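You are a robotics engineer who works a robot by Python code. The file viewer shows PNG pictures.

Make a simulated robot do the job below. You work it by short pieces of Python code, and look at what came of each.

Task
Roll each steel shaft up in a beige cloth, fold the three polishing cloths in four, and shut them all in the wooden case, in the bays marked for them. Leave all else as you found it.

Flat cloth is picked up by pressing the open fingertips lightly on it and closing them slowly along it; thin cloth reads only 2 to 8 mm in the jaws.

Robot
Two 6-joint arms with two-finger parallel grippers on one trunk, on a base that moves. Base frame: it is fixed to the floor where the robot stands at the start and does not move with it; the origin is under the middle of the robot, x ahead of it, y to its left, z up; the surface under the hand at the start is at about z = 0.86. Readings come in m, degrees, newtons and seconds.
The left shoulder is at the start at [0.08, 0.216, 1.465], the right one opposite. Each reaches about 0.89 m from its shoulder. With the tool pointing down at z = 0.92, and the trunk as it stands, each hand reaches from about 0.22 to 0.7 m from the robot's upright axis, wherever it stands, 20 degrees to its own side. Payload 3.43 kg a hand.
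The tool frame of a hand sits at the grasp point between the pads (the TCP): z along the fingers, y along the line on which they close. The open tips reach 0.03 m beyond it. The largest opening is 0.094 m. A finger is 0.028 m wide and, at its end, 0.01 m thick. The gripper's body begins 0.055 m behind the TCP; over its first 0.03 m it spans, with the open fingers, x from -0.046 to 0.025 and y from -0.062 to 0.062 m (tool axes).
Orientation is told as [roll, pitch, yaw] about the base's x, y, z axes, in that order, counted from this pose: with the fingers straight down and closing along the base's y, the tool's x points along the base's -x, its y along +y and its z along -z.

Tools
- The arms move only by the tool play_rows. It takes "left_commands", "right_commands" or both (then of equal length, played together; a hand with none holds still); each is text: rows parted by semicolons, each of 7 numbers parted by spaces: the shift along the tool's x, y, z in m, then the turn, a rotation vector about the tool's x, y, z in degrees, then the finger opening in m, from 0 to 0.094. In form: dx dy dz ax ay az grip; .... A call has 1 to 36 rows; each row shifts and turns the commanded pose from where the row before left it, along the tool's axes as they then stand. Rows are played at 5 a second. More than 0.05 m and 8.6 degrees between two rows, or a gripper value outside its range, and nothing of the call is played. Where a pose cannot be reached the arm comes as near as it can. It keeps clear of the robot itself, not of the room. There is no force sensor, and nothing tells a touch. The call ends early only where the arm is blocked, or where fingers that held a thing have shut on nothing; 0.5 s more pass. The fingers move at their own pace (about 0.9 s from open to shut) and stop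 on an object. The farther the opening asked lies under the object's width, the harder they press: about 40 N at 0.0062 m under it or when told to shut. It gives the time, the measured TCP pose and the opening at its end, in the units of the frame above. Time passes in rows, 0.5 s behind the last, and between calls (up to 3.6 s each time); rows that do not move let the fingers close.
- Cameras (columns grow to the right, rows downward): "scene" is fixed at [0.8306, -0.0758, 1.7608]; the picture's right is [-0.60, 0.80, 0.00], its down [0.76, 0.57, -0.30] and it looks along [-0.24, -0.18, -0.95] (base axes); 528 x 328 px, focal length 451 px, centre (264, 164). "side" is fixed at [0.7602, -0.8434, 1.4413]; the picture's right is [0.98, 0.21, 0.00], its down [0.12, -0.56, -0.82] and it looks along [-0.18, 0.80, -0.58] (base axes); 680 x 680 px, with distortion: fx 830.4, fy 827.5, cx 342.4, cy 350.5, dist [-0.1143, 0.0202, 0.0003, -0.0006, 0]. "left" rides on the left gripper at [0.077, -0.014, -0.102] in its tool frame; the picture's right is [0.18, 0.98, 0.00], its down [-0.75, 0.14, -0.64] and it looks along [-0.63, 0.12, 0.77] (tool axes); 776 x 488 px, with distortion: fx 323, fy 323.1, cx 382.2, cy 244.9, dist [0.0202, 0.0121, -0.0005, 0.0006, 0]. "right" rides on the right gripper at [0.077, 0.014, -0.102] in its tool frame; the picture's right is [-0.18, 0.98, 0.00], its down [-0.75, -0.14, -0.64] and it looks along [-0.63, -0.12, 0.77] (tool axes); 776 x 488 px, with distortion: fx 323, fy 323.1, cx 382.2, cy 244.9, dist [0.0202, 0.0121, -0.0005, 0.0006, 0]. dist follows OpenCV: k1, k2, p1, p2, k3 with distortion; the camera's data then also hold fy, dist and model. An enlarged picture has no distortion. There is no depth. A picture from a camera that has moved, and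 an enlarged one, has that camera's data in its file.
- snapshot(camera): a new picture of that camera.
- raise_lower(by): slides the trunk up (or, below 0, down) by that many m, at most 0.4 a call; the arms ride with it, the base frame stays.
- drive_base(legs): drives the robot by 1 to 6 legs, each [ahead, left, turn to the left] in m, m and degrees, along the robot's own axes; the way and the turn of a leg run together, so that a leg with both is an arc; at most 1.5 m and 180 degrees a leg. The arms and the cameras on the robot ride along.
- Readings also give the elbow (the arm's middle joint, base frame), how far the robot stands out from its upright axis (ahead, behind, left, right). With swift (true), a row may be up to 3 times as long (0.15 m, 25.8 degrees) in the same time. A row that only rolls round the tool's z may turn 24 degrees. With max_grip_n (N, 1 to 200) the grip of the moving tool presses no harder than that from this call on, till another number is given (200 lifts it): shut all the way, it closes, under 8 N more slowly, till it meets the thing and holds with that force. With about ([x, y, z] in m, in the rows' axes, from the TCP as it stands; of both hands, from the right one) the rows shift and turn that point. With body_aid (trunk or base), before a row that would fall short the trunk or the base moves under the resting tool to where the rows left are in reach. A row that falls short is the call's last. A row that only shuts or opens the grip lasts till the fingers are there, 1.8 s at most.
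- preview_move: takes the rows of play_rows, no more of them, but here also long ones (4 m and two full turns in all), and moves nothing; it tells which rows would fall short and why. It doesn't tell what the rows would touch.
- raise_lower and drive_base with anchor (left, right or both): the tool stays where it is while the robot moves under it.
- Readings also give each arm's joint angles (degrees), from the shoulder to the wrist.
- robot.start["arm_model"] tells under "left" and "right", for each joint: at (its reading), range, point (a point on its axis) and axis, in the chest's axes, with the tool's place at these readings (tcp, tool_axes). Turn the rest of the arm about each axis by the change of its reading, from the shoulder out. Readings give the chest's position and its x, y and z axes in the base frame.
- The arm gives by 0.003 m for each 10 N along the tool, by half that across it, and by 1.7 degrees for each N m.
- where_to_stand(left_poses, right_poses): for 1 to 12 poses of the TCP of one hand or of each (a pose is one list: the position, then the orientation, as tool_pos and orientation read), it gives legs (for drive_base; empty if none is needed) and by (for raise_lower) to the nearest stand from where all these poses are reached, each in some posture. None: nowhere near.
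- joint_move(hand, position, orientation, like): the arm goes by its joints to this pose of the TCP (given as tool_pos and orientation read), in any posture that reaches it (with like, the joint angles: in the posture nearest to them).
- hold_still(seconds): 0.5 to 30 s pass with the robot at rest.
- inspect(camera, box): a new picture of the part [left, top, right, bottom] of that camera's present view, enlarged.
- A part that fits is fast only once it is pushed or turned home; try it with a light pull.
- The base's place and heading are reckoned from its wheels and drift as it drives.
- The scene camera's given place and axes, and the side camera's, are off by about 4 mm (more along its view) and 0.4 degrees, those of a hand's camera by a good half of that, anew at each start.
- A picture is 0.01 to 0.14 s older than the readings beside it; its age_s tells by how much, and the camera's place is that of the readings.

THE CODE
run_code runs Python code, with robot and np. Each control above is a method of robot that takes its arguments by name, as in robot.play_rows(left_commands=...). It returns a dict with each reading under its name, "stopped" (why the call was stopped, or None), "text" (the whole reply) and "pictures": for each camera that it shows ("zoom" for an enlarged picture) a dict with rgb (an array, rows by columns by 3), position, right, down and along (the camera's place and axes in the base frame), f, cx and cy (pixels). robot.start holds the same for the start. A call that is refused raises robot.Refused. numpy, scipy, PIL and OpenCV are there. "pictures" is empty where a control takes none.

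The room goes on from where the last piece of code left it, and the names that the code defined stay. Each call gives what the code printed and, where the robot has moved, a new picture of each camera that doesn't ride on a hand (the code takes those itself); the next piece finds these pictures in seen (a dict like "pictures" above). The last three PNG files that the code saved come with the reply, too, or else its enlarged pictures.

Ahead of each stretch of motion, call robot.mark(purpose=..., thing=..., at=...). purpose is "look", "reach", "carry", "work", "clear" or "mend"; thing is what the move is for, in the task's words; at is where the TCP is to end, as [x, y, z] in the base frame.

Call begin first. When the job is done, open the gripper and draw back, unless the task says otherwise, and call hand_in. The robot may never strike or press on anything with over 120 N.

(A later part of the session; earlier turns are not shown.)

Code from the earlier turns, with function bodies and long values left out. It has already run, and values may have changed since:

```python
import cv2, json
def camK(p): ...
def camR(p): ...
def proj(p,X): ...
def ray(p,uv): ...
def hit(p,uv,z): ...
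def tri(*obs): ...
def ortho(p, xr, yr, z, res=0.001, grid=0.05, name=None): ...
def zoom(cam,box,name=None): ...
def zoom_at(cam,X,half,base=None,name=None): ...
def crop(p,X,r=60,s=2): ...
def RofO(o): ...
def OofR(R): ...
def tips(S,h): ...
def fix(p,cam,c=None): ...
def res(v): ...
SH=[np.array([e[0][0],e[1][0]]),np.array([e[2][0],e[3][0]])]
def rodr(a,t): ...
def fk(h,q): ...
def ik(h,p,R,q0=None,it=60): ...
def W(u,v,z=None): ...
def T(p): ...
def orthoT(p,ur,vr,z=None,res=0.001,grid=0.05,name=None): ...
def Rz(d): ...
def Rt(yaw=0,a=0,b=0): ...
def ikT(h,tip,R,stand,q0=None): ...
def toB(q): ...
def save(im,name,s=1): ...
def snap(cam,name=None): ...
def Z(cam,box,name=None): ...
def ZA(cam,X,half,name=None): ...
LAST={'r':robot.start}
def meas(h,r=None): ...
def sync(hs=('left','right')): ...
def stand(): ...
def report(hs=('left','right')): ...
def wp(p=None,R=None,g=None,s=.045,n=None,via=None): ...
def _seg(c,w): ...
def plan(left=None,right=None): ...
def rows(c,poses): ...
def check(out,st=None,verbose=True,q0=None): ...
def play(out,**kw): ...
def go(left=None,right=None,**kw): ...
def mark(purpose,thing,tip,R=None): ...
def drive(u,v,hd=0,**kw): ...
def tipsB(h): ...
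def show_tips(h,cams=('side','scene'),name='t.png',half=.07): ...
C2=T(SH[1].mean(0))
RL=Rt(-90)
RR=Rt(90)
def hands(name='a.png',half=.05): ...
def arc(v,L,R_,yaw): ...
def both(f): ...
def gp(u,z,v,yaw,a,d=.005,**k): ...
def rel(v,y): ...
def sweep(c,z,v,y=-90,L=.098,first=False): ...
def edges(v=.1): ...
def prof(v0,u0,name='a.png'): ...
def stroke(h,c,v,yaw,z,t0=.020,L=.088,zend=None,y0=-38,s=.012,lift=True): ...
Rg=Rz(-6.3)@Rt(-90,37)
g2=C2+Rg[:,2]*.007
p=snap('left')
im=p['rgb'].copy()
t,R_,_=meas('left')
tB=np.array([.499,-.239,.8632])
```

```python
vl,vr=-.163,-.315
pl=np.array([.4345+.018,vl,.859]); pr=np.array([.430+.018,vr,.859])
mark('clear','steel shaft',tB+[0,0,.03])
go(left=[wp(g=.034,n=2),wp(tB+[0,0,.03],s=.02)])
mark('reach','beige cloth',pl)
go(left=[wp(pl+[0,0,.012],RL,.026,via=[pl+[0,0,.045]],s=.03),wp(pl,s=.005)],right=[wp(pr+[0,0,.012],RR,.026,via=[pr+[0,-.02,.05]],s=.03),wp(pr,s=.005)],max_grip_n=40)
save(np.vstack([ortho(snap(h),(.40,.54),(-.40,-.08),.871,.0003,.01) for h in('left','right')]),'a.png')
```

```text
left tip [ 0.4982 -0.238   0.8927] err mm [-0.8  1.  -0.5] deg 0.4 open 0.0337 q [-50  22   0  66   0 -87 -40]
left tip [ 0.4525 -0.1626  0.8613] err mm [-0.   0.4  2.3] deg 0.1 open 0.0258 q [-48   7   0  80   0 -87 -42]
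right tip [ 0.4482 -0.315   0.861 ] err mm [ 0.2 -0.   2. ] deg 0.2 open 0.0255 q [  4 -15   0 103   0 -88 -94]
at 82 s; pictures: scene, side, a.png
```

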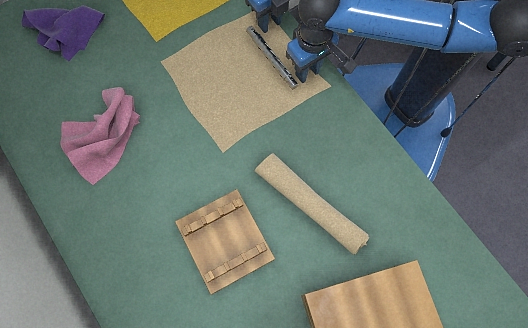

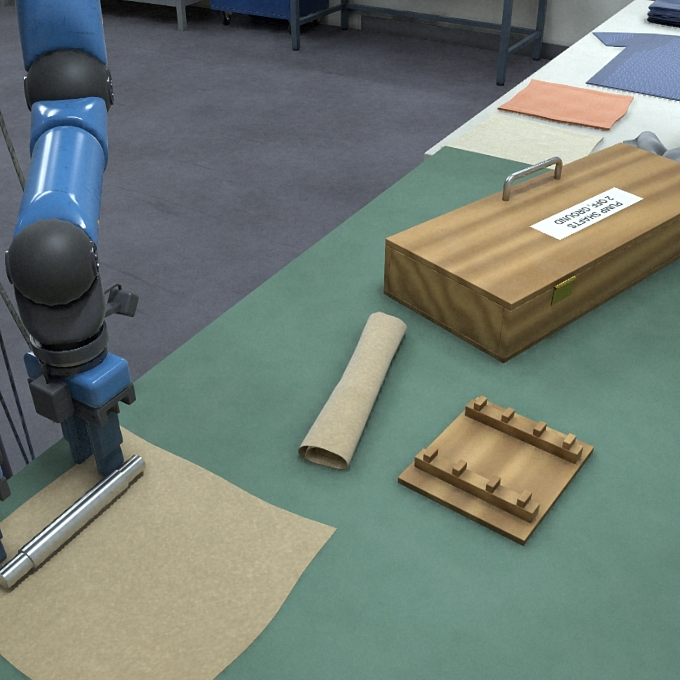

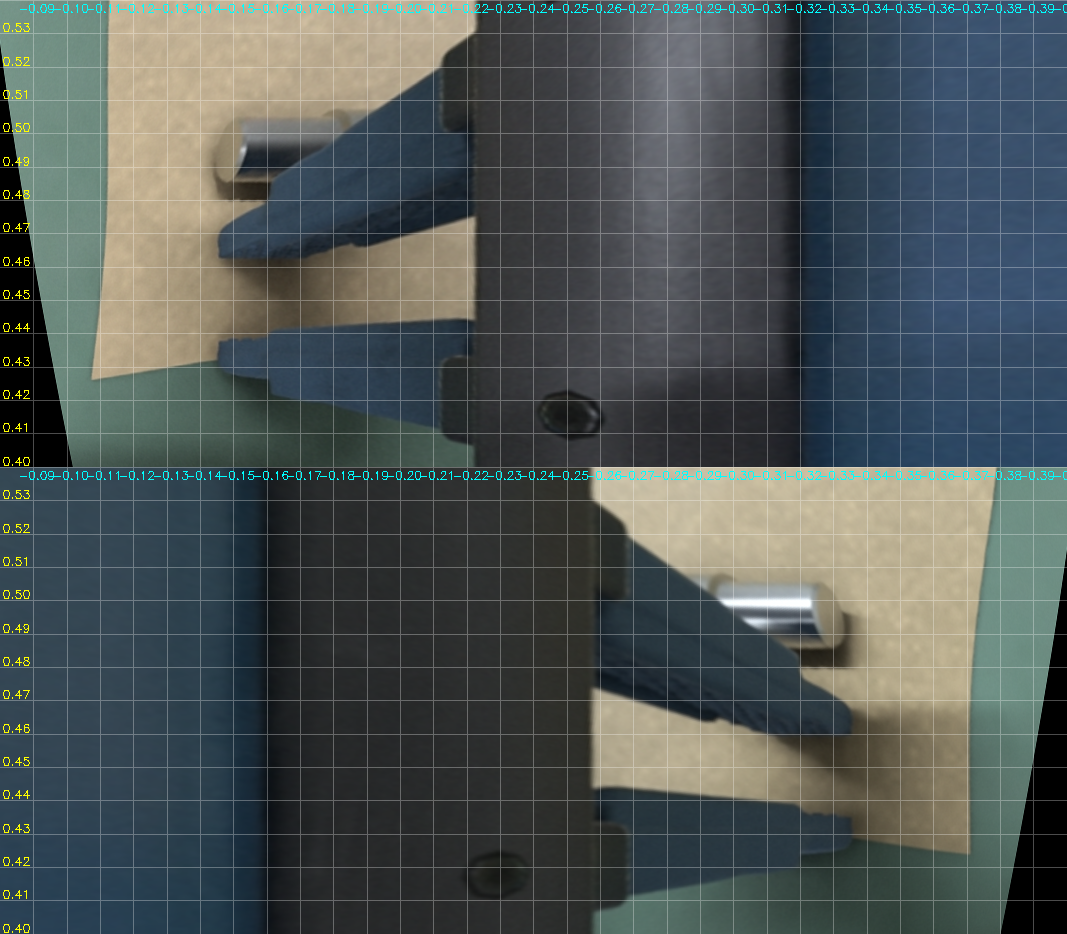

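```python
mark('work','beige cloth',[.537,vl,.8875])
d=np.array([.011,0,0])
go(left=[wp(pl+d,g=0.0,n=4),wp(n=2)],right=[wp(pr+d,g=0.0,n=4),wp(n=2)])
assert min(LAST['r']['left_opening'],LAST['r']['right_opening'])>.0012
cu,cz=.4955,.8715
def arc(v,L,yaw):
    o=[]
    for th in(35,70,100,125):
        t=np.radians(th); l=L-.0117*t
        o.append(wp([cu-.0117*np.sin(t)-l*np.cos(t),v,cz-.0117*np.cos(t)+l*np.sin(t)+.001+.002*(th>90)],Rt(yaw,-th/130*8)))
    o+=[wp([.510,v,cz+.0175],Rt(yaw,-12)),wp([.521,v,cz+.0165])]
    return o
go(left=arc(vl,.033,-90),right=arc(vr,.037,90))
hands('a.png',half=.07)
go(left=[wp([.537,vl,cz+.016],g=.034,n=3)],right=[wp([.537,vr,cz+.016],g=.034,n=3)])
save(np.vstack([ortho(snap(h),(.46,.60),(-.40,-.08),.8715,.0003,.01) for h in('left','right')]),'b.png')
```

```text
left tip [ 0.4628 -0.1625  0.8613] err mm [-0.7  0.5  2.3] deg 0.3 open 0.0022 q [-47   8   0  78   0 -87 -44]
right tip [ 0.4588 -0.315   0.8609] err mm [-0.2  0.   1.9] deg 0.3 open 0.0017 q [  4 -13   0 101   0 -88 -93]
left tip [ 0.5213 -0.1627  0.8873] err mm [ 0.3  0.3 -0.7] deg 0.3 open 0.0021 q [-38  22   0  63   7 -94 -53]
right tip [ 0.522  -0.3154  0.8874] err mm [ 1.  -0.4 -0.6] deg 0.3 open 0.0017 q [   3    4    0   87   -1 -104  -92]
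left tip [ 0.5366 -0.1621  0.887 ] err mm [-0.4  0.9 -0.5] deg 0.2 open 0.0342 q [-37  24   0  59   7 -93 -54]
right tip [ 0.5374 -0.3149  0.8875] err mm [0.4 0.1 0. ] deg 0.3 open 0.0337 q [   2    7    0   84   -1 -103  -92]
at 88 s; pictures: scene, side, a.png, b.png
```

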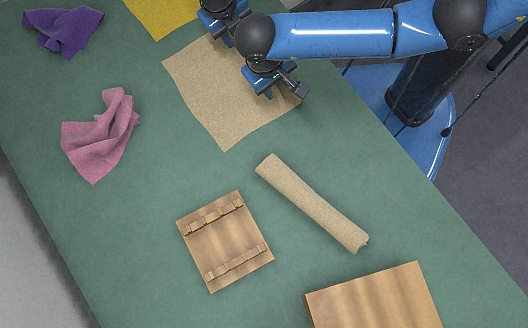

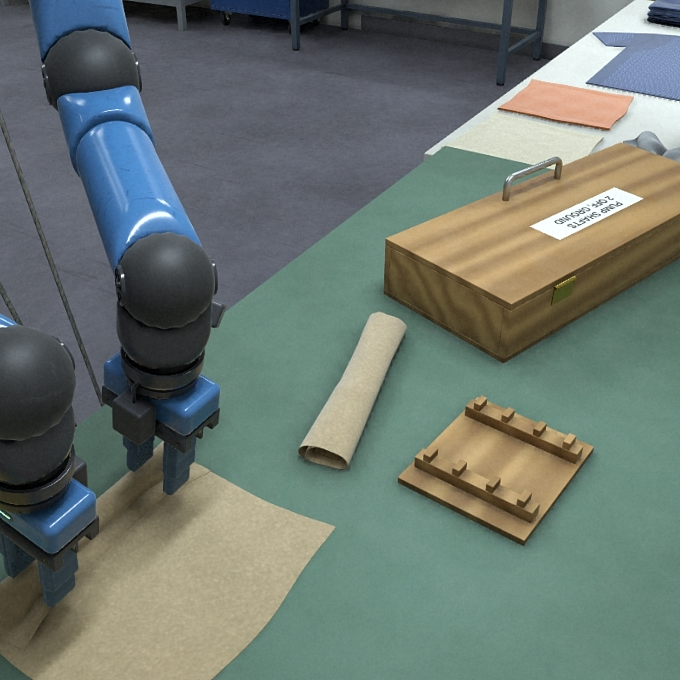

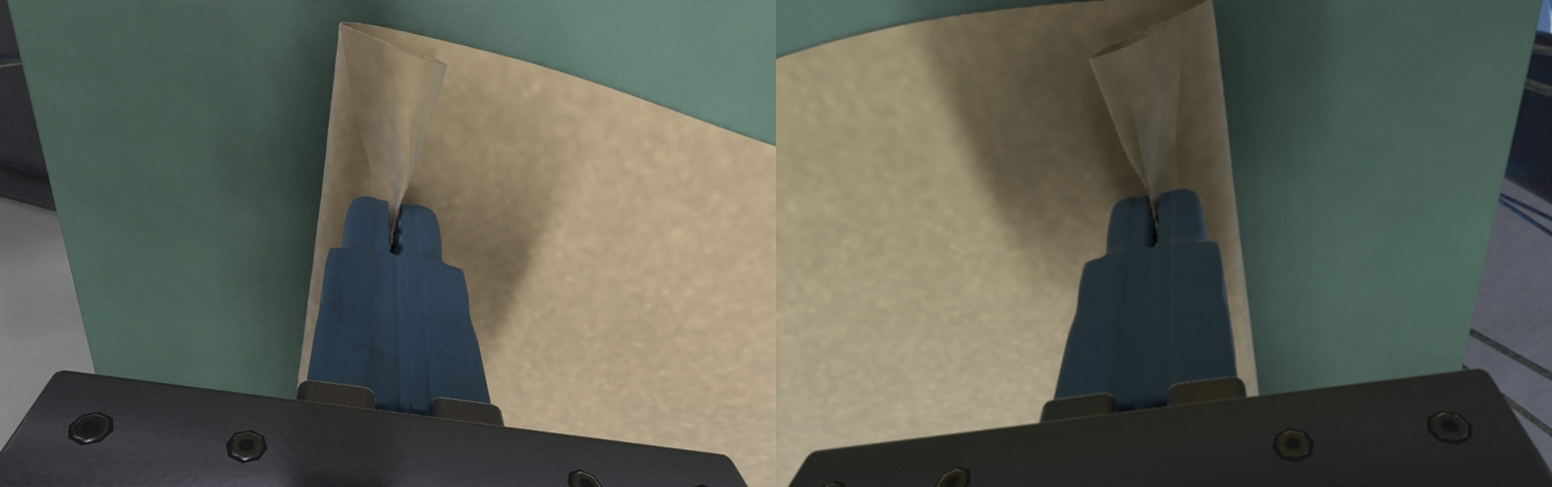

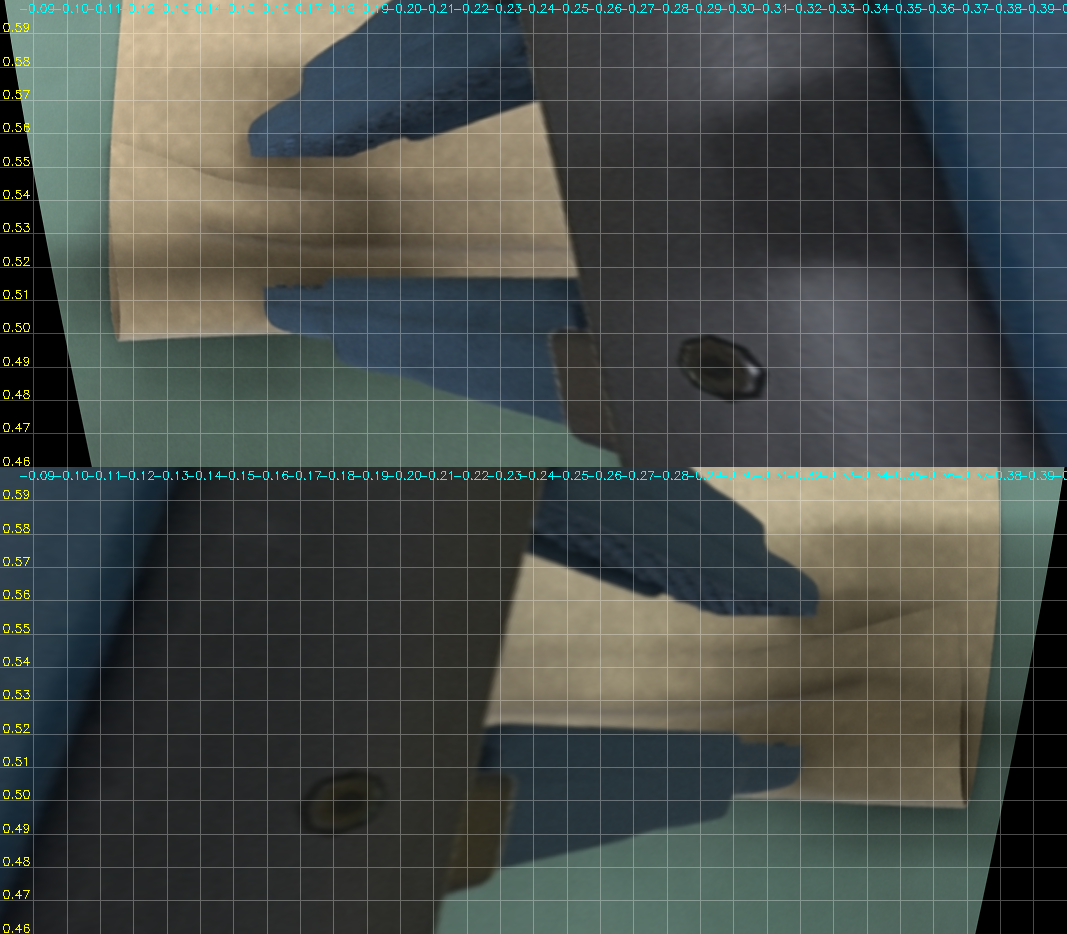

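```python
cu=.5135; cz=.8715
def both(f): return dict(left=f(-.164,-90),right=f(-.314,90))
mark('work','steel shaft',[.50,-.164,cz])
go(**both(lambda v,y:[gp(cu,cz+.026,v,y,12,g=.04),gp(cu,cz,v,y,12,s=.009,g=.036),wp(g=0.)]),max_grip_n=25)
assert min(LAST['r']['left_opening'],LAST['r']['right_opening'])>.017
go(**both(lambda v,y:[gp(.478,cz+.027,v,y,-8,s=.014,via=[[.508,v,cz+.022]]),gp(.484,cz+.021,v,y,-26),gp(.496,cz+.013,v,y,-30,s=.008)]))
hands('a.png',half=.07); a=ZA('side',[.50,-.24,.88],.13)
go(**both(lambda v,y:[gp(.510,cz+.007,v,y,-30,s=.007),gp(.513,cz+.0055,v,y,-26,s=.007)]))
hands('c.png',half=.07); b=ZA('side',[.50,-.24,.88],.13); save(np.hstack([a['rgb'],b['rgb']]),'b.png')
```

```text
left tip [ 0.5141 -0.1631  0.8664] err mm [-0.5  0.9 -0.2] deg 0.1 open 0.0234 q [-47   9   0  78  -9 -78 -42]
right tip [ 0.5147 -0.3145  0.8669] err mm [ 0.2 -0.5  0.2] deg 0.3 open 0.0211 q [  3 -12   0 101   0 -76 -93]
left tip [ 0.4926 -0.1632  0.8794] err mm [-0.9  0.8 -0.8] deg 0.1 open 0.0228 q [-35  32   0  39  17 -97 -57]
right tip [ 0.4943 -0.3144  0.88  ] err mm [ 0.8 -0.4 -0.2] deg 0.3 open 0.0206 q [   2   12    0   72   -1 -113  -92]
left tip [ 0.5096 -0.1628  0.872 ] err mm [-1.2  1.2 -0.5] deg 0.4 open 0.0228 q [-35  33   0  39  14 -93 -57]
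right tip [ 0.5105 -0.3142  0.8728] err mm [-0.3 -0.2  0.3] deg 0.2 open 0.0206 q [   2   12    0   71   -1 -109  -92]
at 96 s; pictures: scene, side, a.png, c.png, b.png
```

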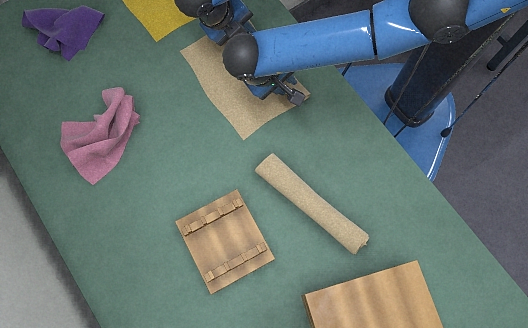

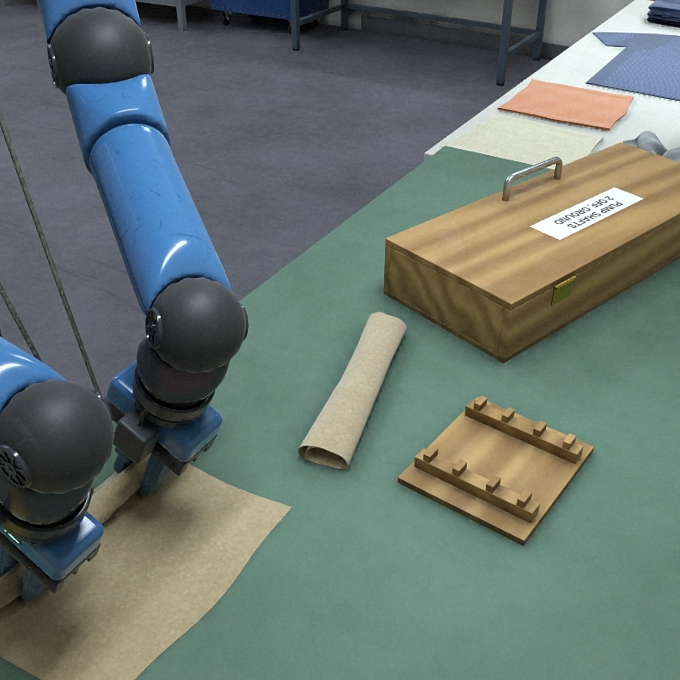

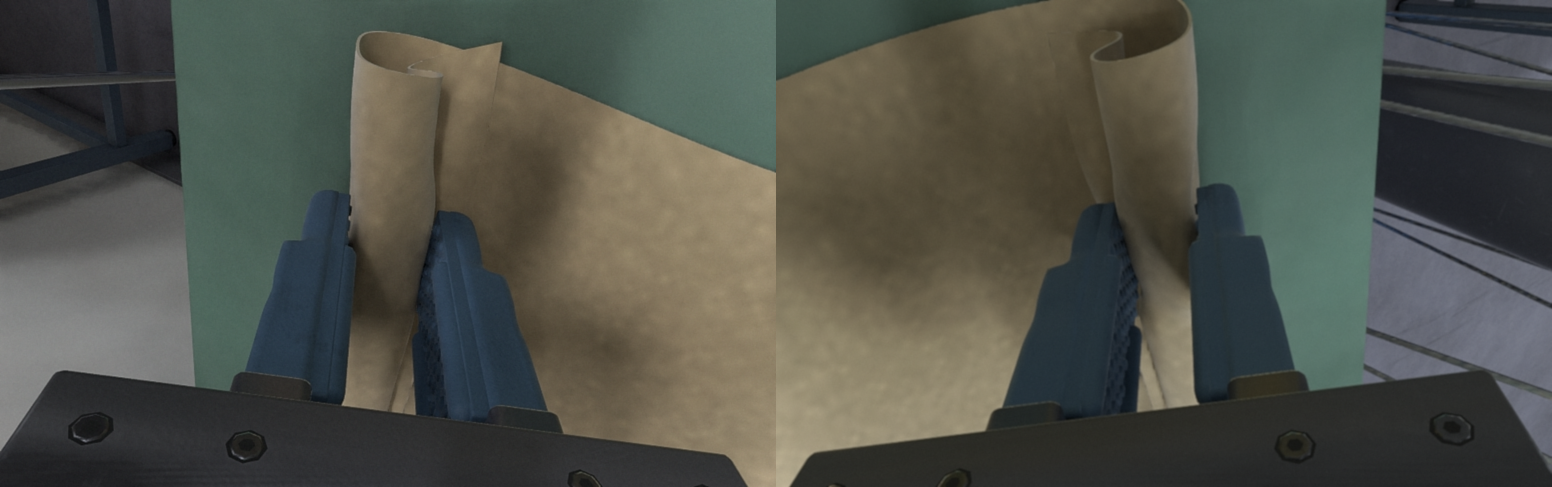

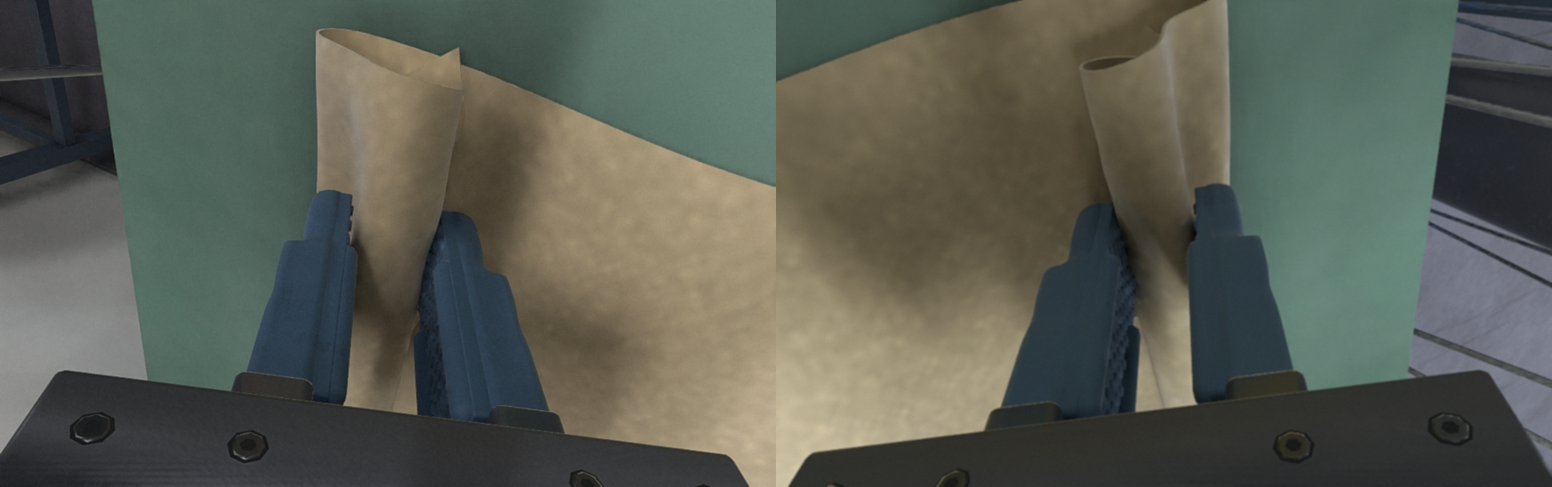

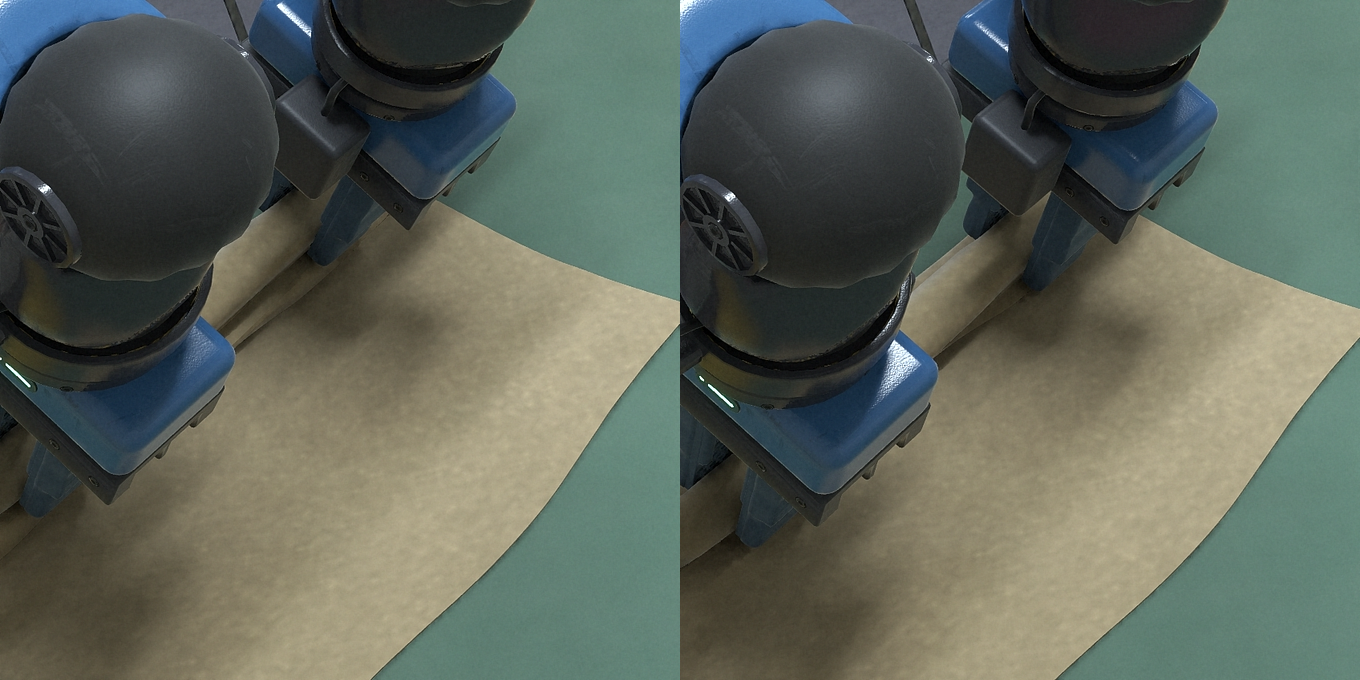

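```python
a=ZA('side',[.515,-.225,.865],.04); b=ZA('side',[.51,-.34,.865],.04); save(np.hstack([a['rgb'],b['rgb']]),'b.png')
save(np.hstack([ZA('left',[.505,-.115,.87],.03)['rgb'],ZA('right',[.505,-.362,.87],.03)['rgb']]),'a.png')
save(np.hstack([ZA('left',[.52,-.23,.865],.03)['rgb'],ZA('right',[.52,-.25,.865],.03)['rgb']]),'c.png')
```

```text
at 96 s; pictures: b.png, a.png, c.png
```

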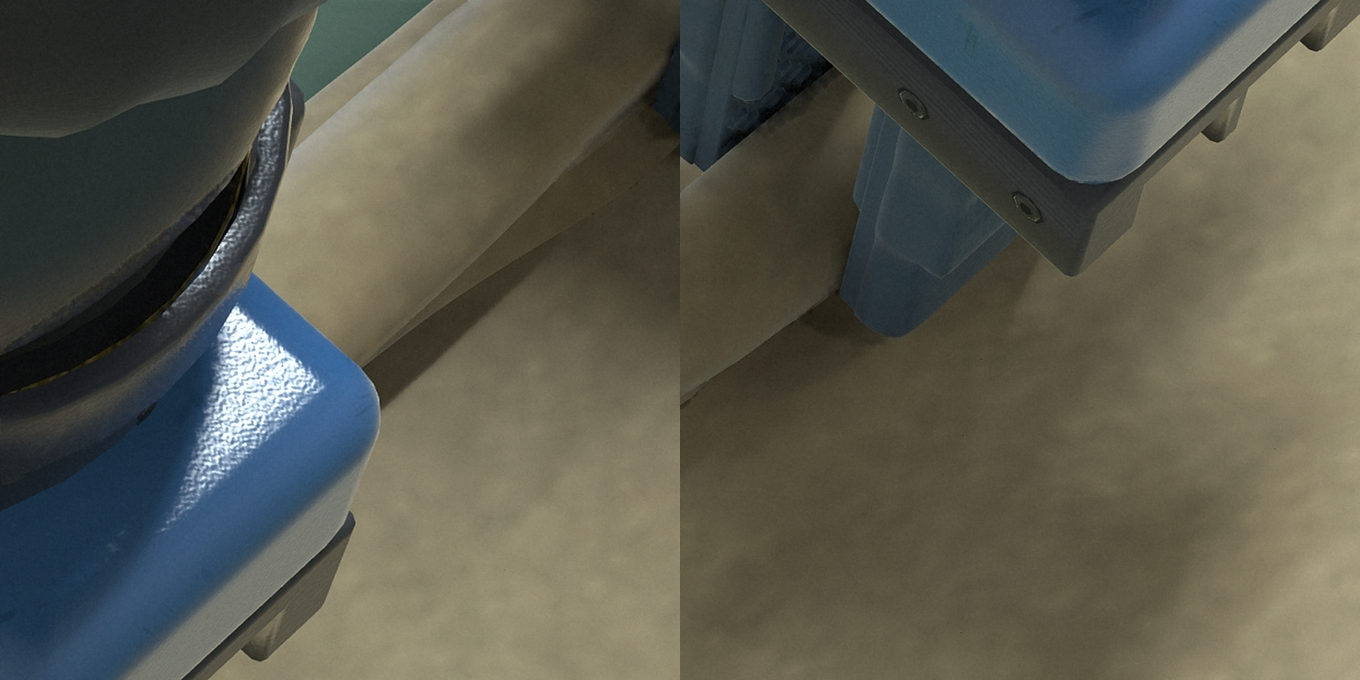

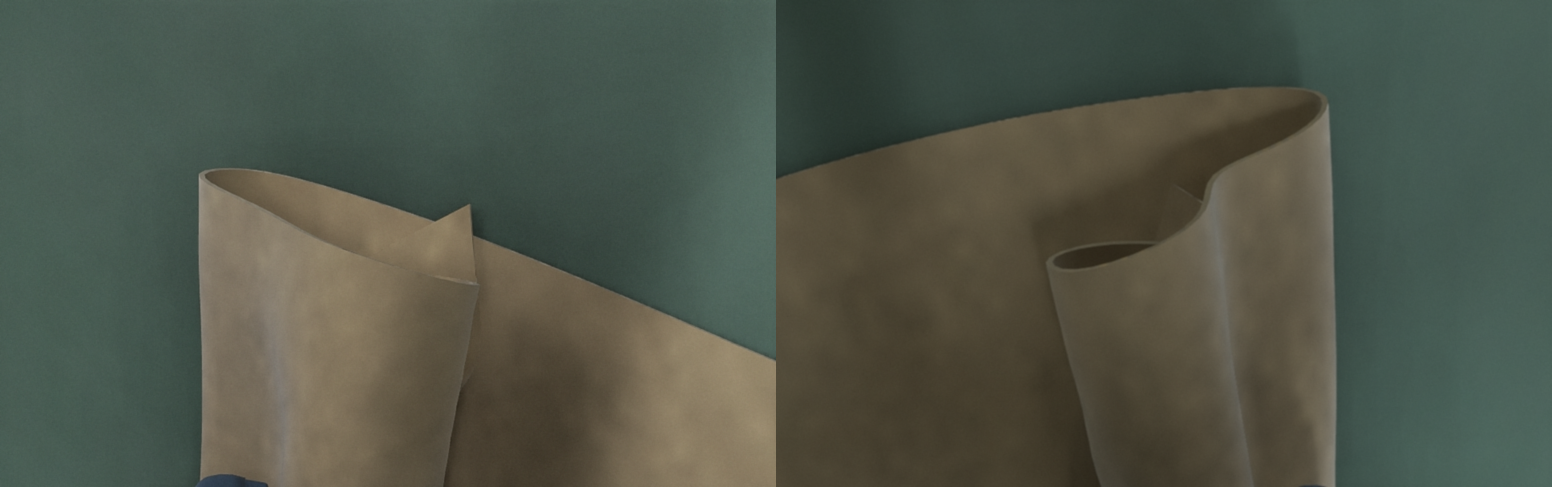

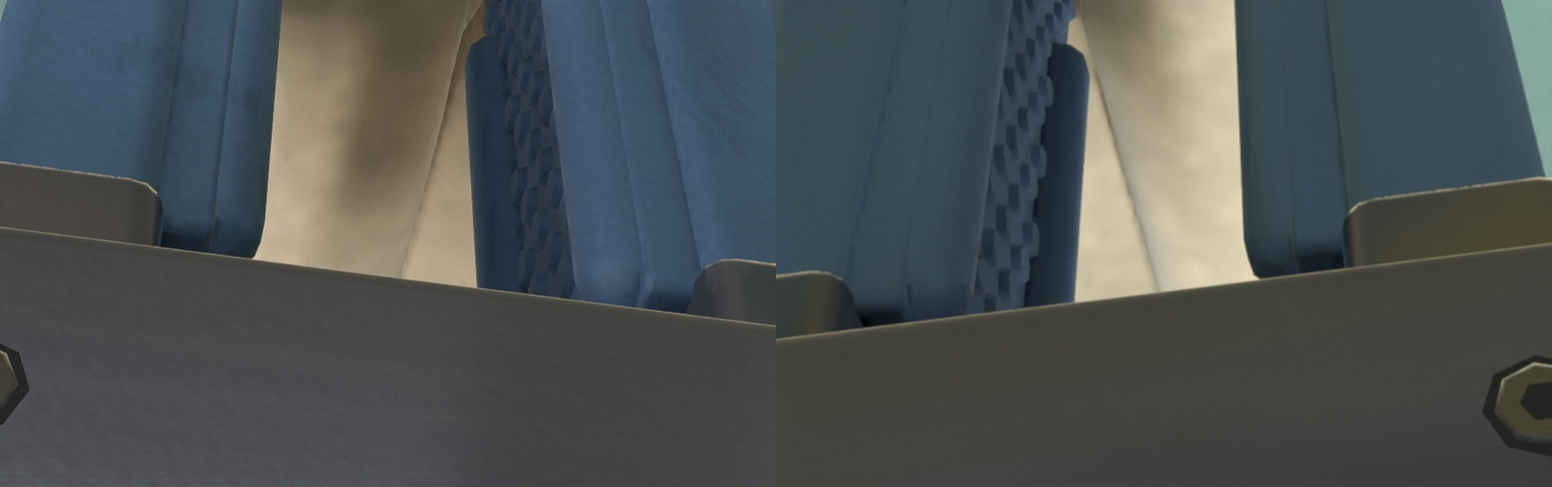

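```python
go(**both(lambda v,y:[gp(.526,cz+.0075,v,y,-30,s=.007)]))
a=ZA('side',[.525,-.225,.865],.05); 
save(np.hstack([ZA('left',[.515,-.115,.87],.035)['rgb'],ZA('right',[.515,-.362,.87],.035)['rgb']]),'a.png'); save(a,'b.png')
```

```text
left 2 rows; short: [(1, 0.006)] max joint step 21 elbow min 5.0 wrist -89.0 -81.0
Traceback (most recent call last):
  File "code48", line 2, in <module>
    go(**both(lambda v,y:[gp(.526,cz+.0075,v,y,-30,s=.007)]))
    ~~^^^^^^^^^^^^^^^^^^^^^^^^^^^^^^^^^^^^^^^^^^^^^^^^^^^^^^^
  File "code12", line 86, in go
    if not check(out,verbose=False): raise RuntimeError('out of reach')
                                     ^^^^^^^^^^^^^^^^^^^^^^^^^^^^^^^^^^
RuntimeError: out of reach
at 96 s; pictures: none, as the robot has not moved
```

```python
go(**both(lambda v,y:[gp(.526,cz+.007,v,y,-25,s=.007)]))
a=ZA('side',[.525,-.225,.865],.05); 
save(np.hstack([ZA('left',[.515,-.115,.87],.035)['rgb'],ZA('right',[.515,-.362,.87],.035)['rgb']]),'a.png'); save(a,'b.png')
```

```text
left tip [ 0.5223 -0.1631  0.8734] err mm [-1.6  0.9 -0.6] deg 0.3 open 0.0228 q [-35  35   0  35  14 -91 -58]
right tip [ 0.5239 -0.3144  0.8736] err mm [ 0.  -0.4 -0.4] deg 0.3 open 0.0204 q [   2   14    0   69   -1 -108  -92]
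at 97 s; pictures: scene, side, a.png, b.png
```

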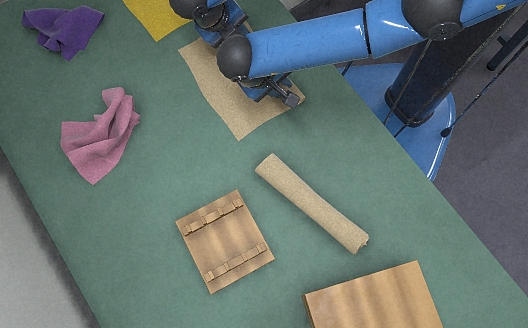

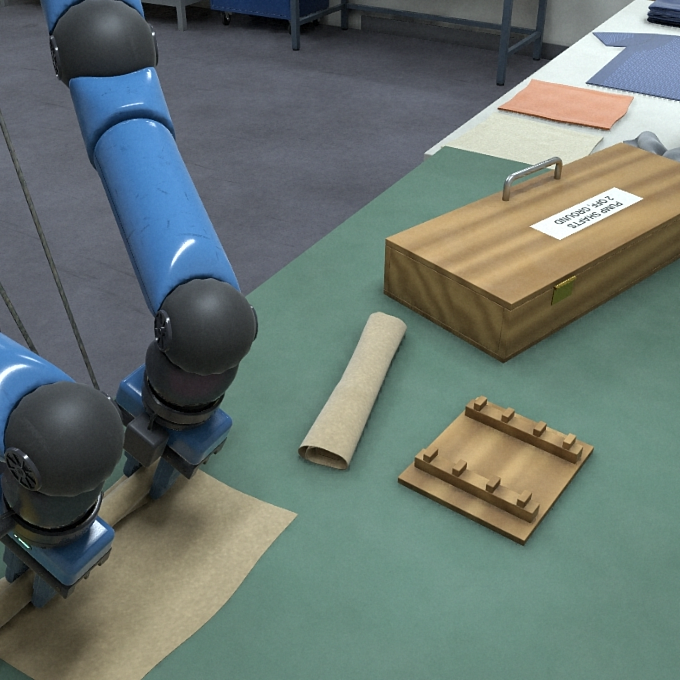

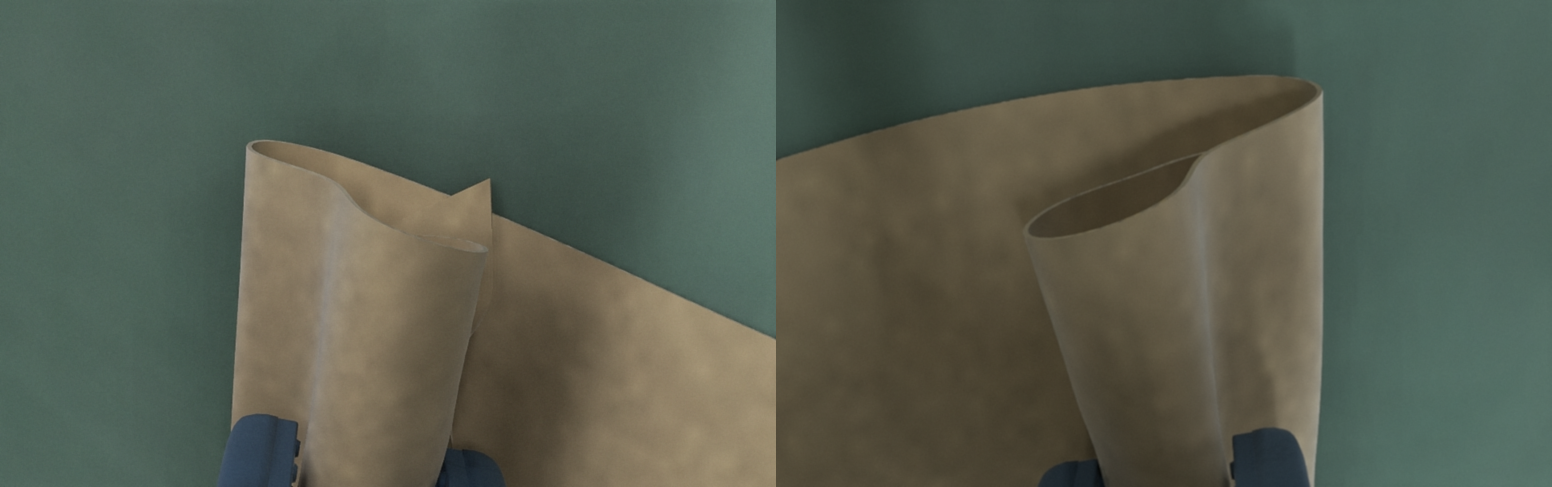

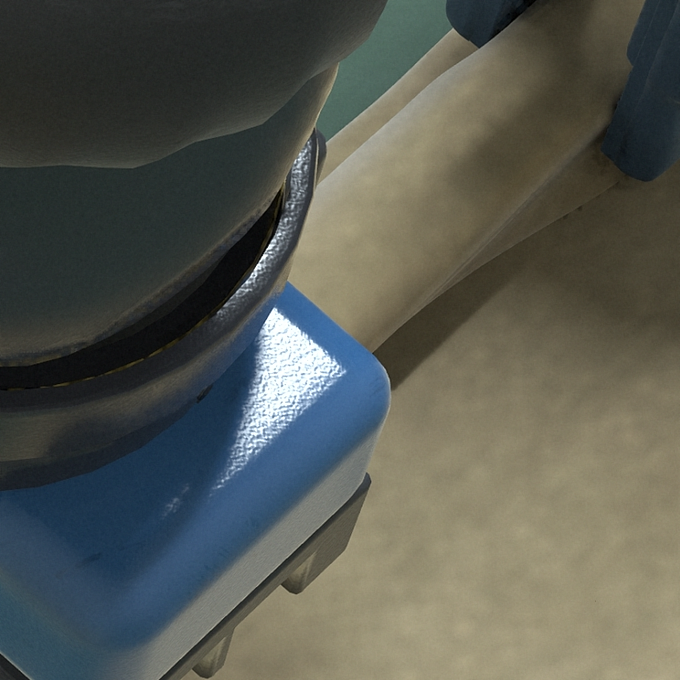

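```python
go(**both(lambda v,y:[gp(.494,cz+.006,v,y,-28,s=.008)]))
save(np.hstack([ZA('left',[.49,-.115,.87],.04)['rgb'],ZA('right',[.49,-.362,.87],.04)['rgb']]),'a.png'); ZA('side',[.50,-.235,.865],.08,'b.png');
```

```text
left tip [ 0.4907 -0.1629  0.873 ] err mm [-0.9  1.1 -0. ] deg 0.3 open 0.0228 q [-36  30   0  42  16 -96 -56]
right tip [ 0.4914 -0.3143  0.8728] err mm [-0.2 -0.3 -0.2] deg 0.3 open 0.0204 q [   2   10    0   73   -1 -111  -92]
at 99 s; pictures: scene, side, a.png, b.png
```

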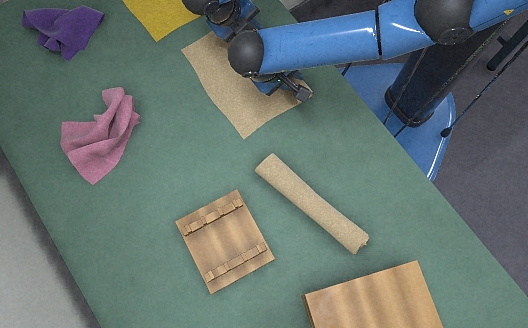

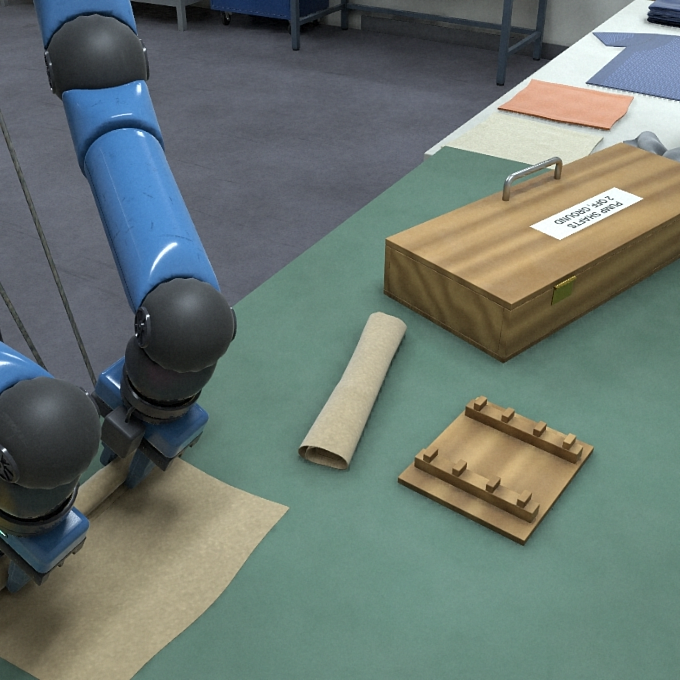

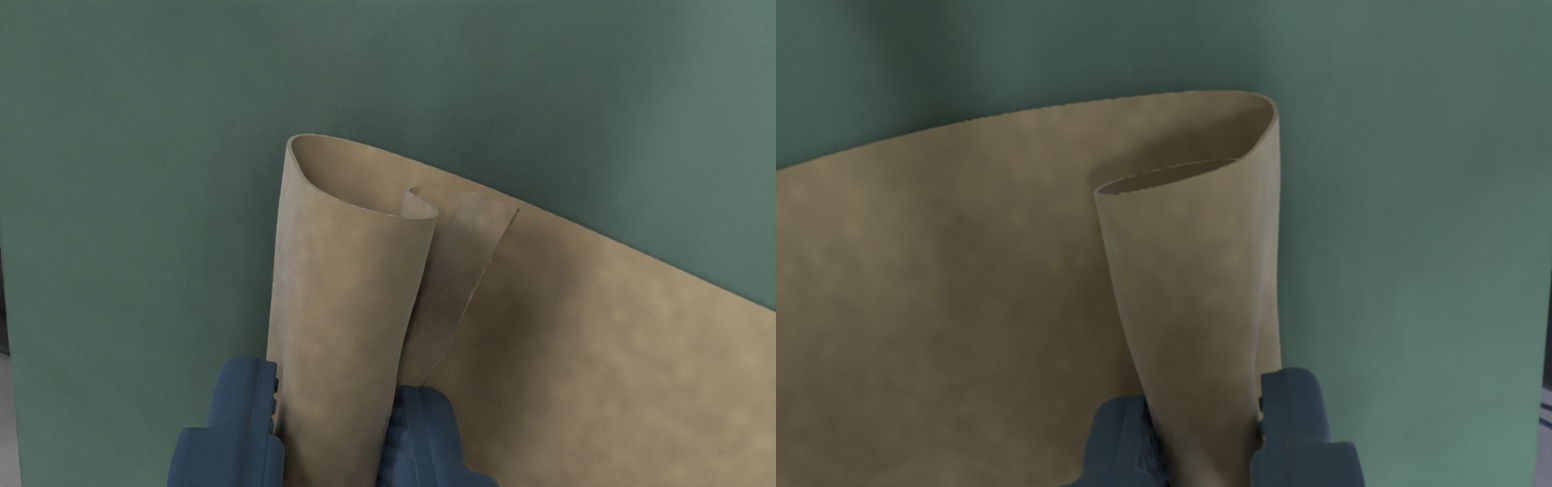

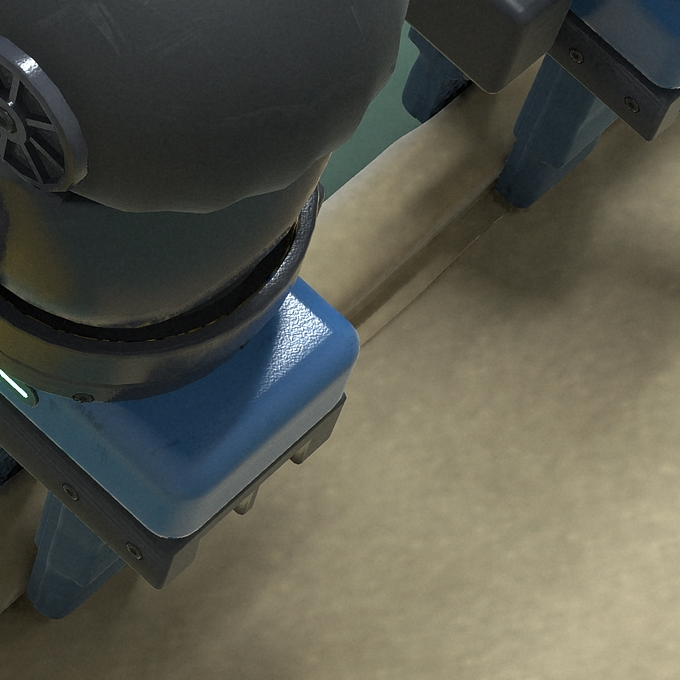

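```python
mark('mend','beige cloth',[.51,-.164,cz+.004])
go(**both(lambda v,y:[gp(.484,cz+.038,v,y,-21,s=.012)]))
save(np.hstack([ZA('left',[.485,-.125,.895],.045)['rgb'],ZA('right',[.485,-.352,.895],.045)['rgb']]),'a.png'); ZA('side',[.50,-.235,.885],.10,'b.png');
```

```text
left tip [ 0.4806 -0.1631  0.9036] err mm [-1.6  0.9 -1.2] deg 0.1 open 0.023 q [ -38   21    0   66   13 -103  -51]
right tip [ 0.4822 -0.3144  0.9048] err mm [ 0.  -0.4 -0. ] deg 0.4 open 0.0204 q [   2    4    0   89   -1 -114  -93]
at 101 s; pictures: scene, side, a.png, b.png
```

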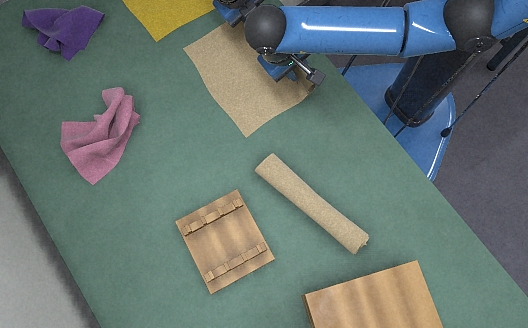

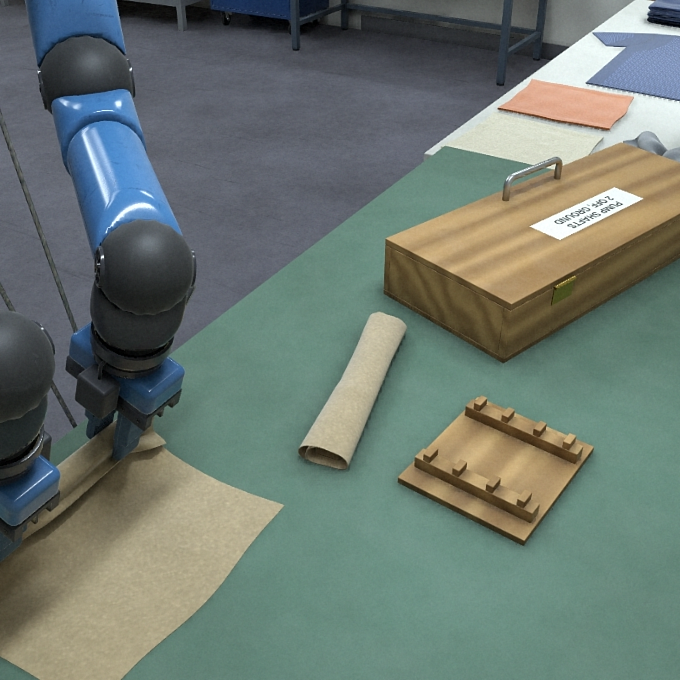

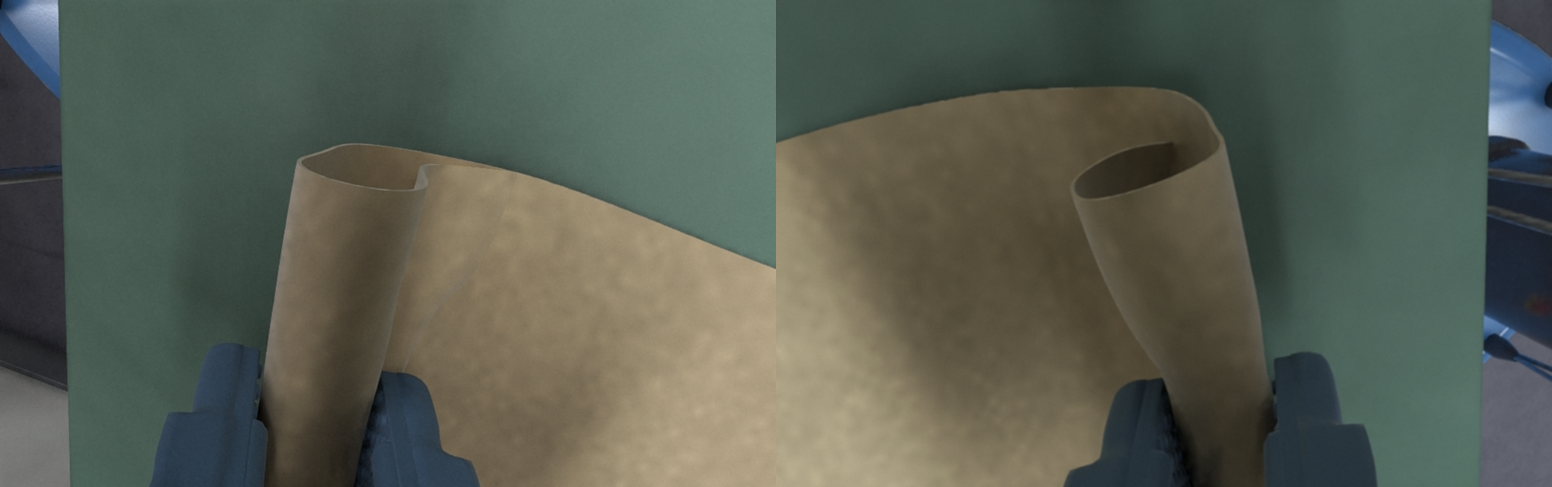

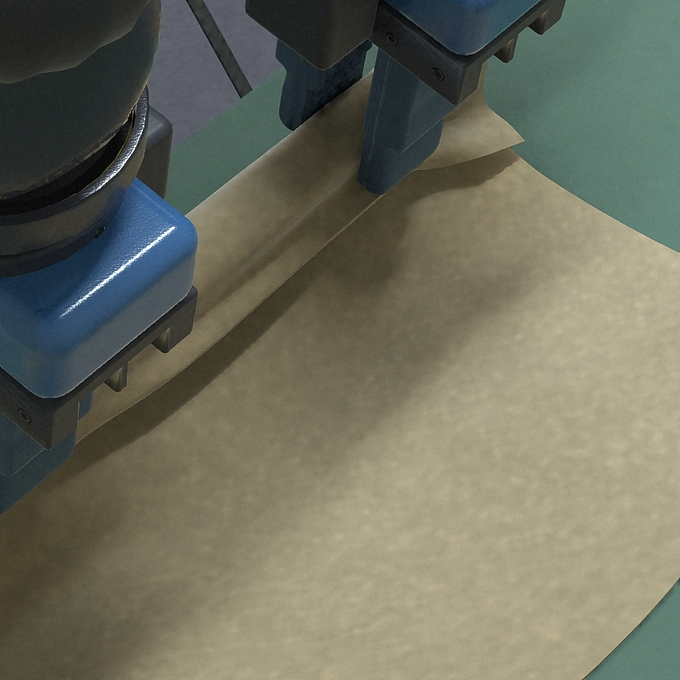

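```python
go(**both(lambda v,y:[gp(.490,cz+.022,v,y,-26,s=.009),gp(.502,cz+.014,v,y,-29,s=.007),gp(.520,cz+.010,v,y,-26,s=.007)]))
save(np.hstack([ZA('left',[.51,-.125,.875],.04)['rgb'],ZA('right',[.51,-.352,.875],.04)['rgb']]),'a.png'); ZA('side',[.52,-.235,.87],.08,'b.png');
```

```text
left tip [ 0.5166 -0.1632  0.876 ] err mm [-1.2  0.8 -1. ] deg 0.2 open 0.0228 q [-35  34   0  37  14 -93 -58]
right tip [ 0.5179 -0.3144  0.8764] err mm [ 0.1 -0.4 -0.6] deg 0.4 open 0.0204 q [   2   14    0   70   -1 -110  -92]
at 103 s; pictures: scene, side, a.png, b.png
```

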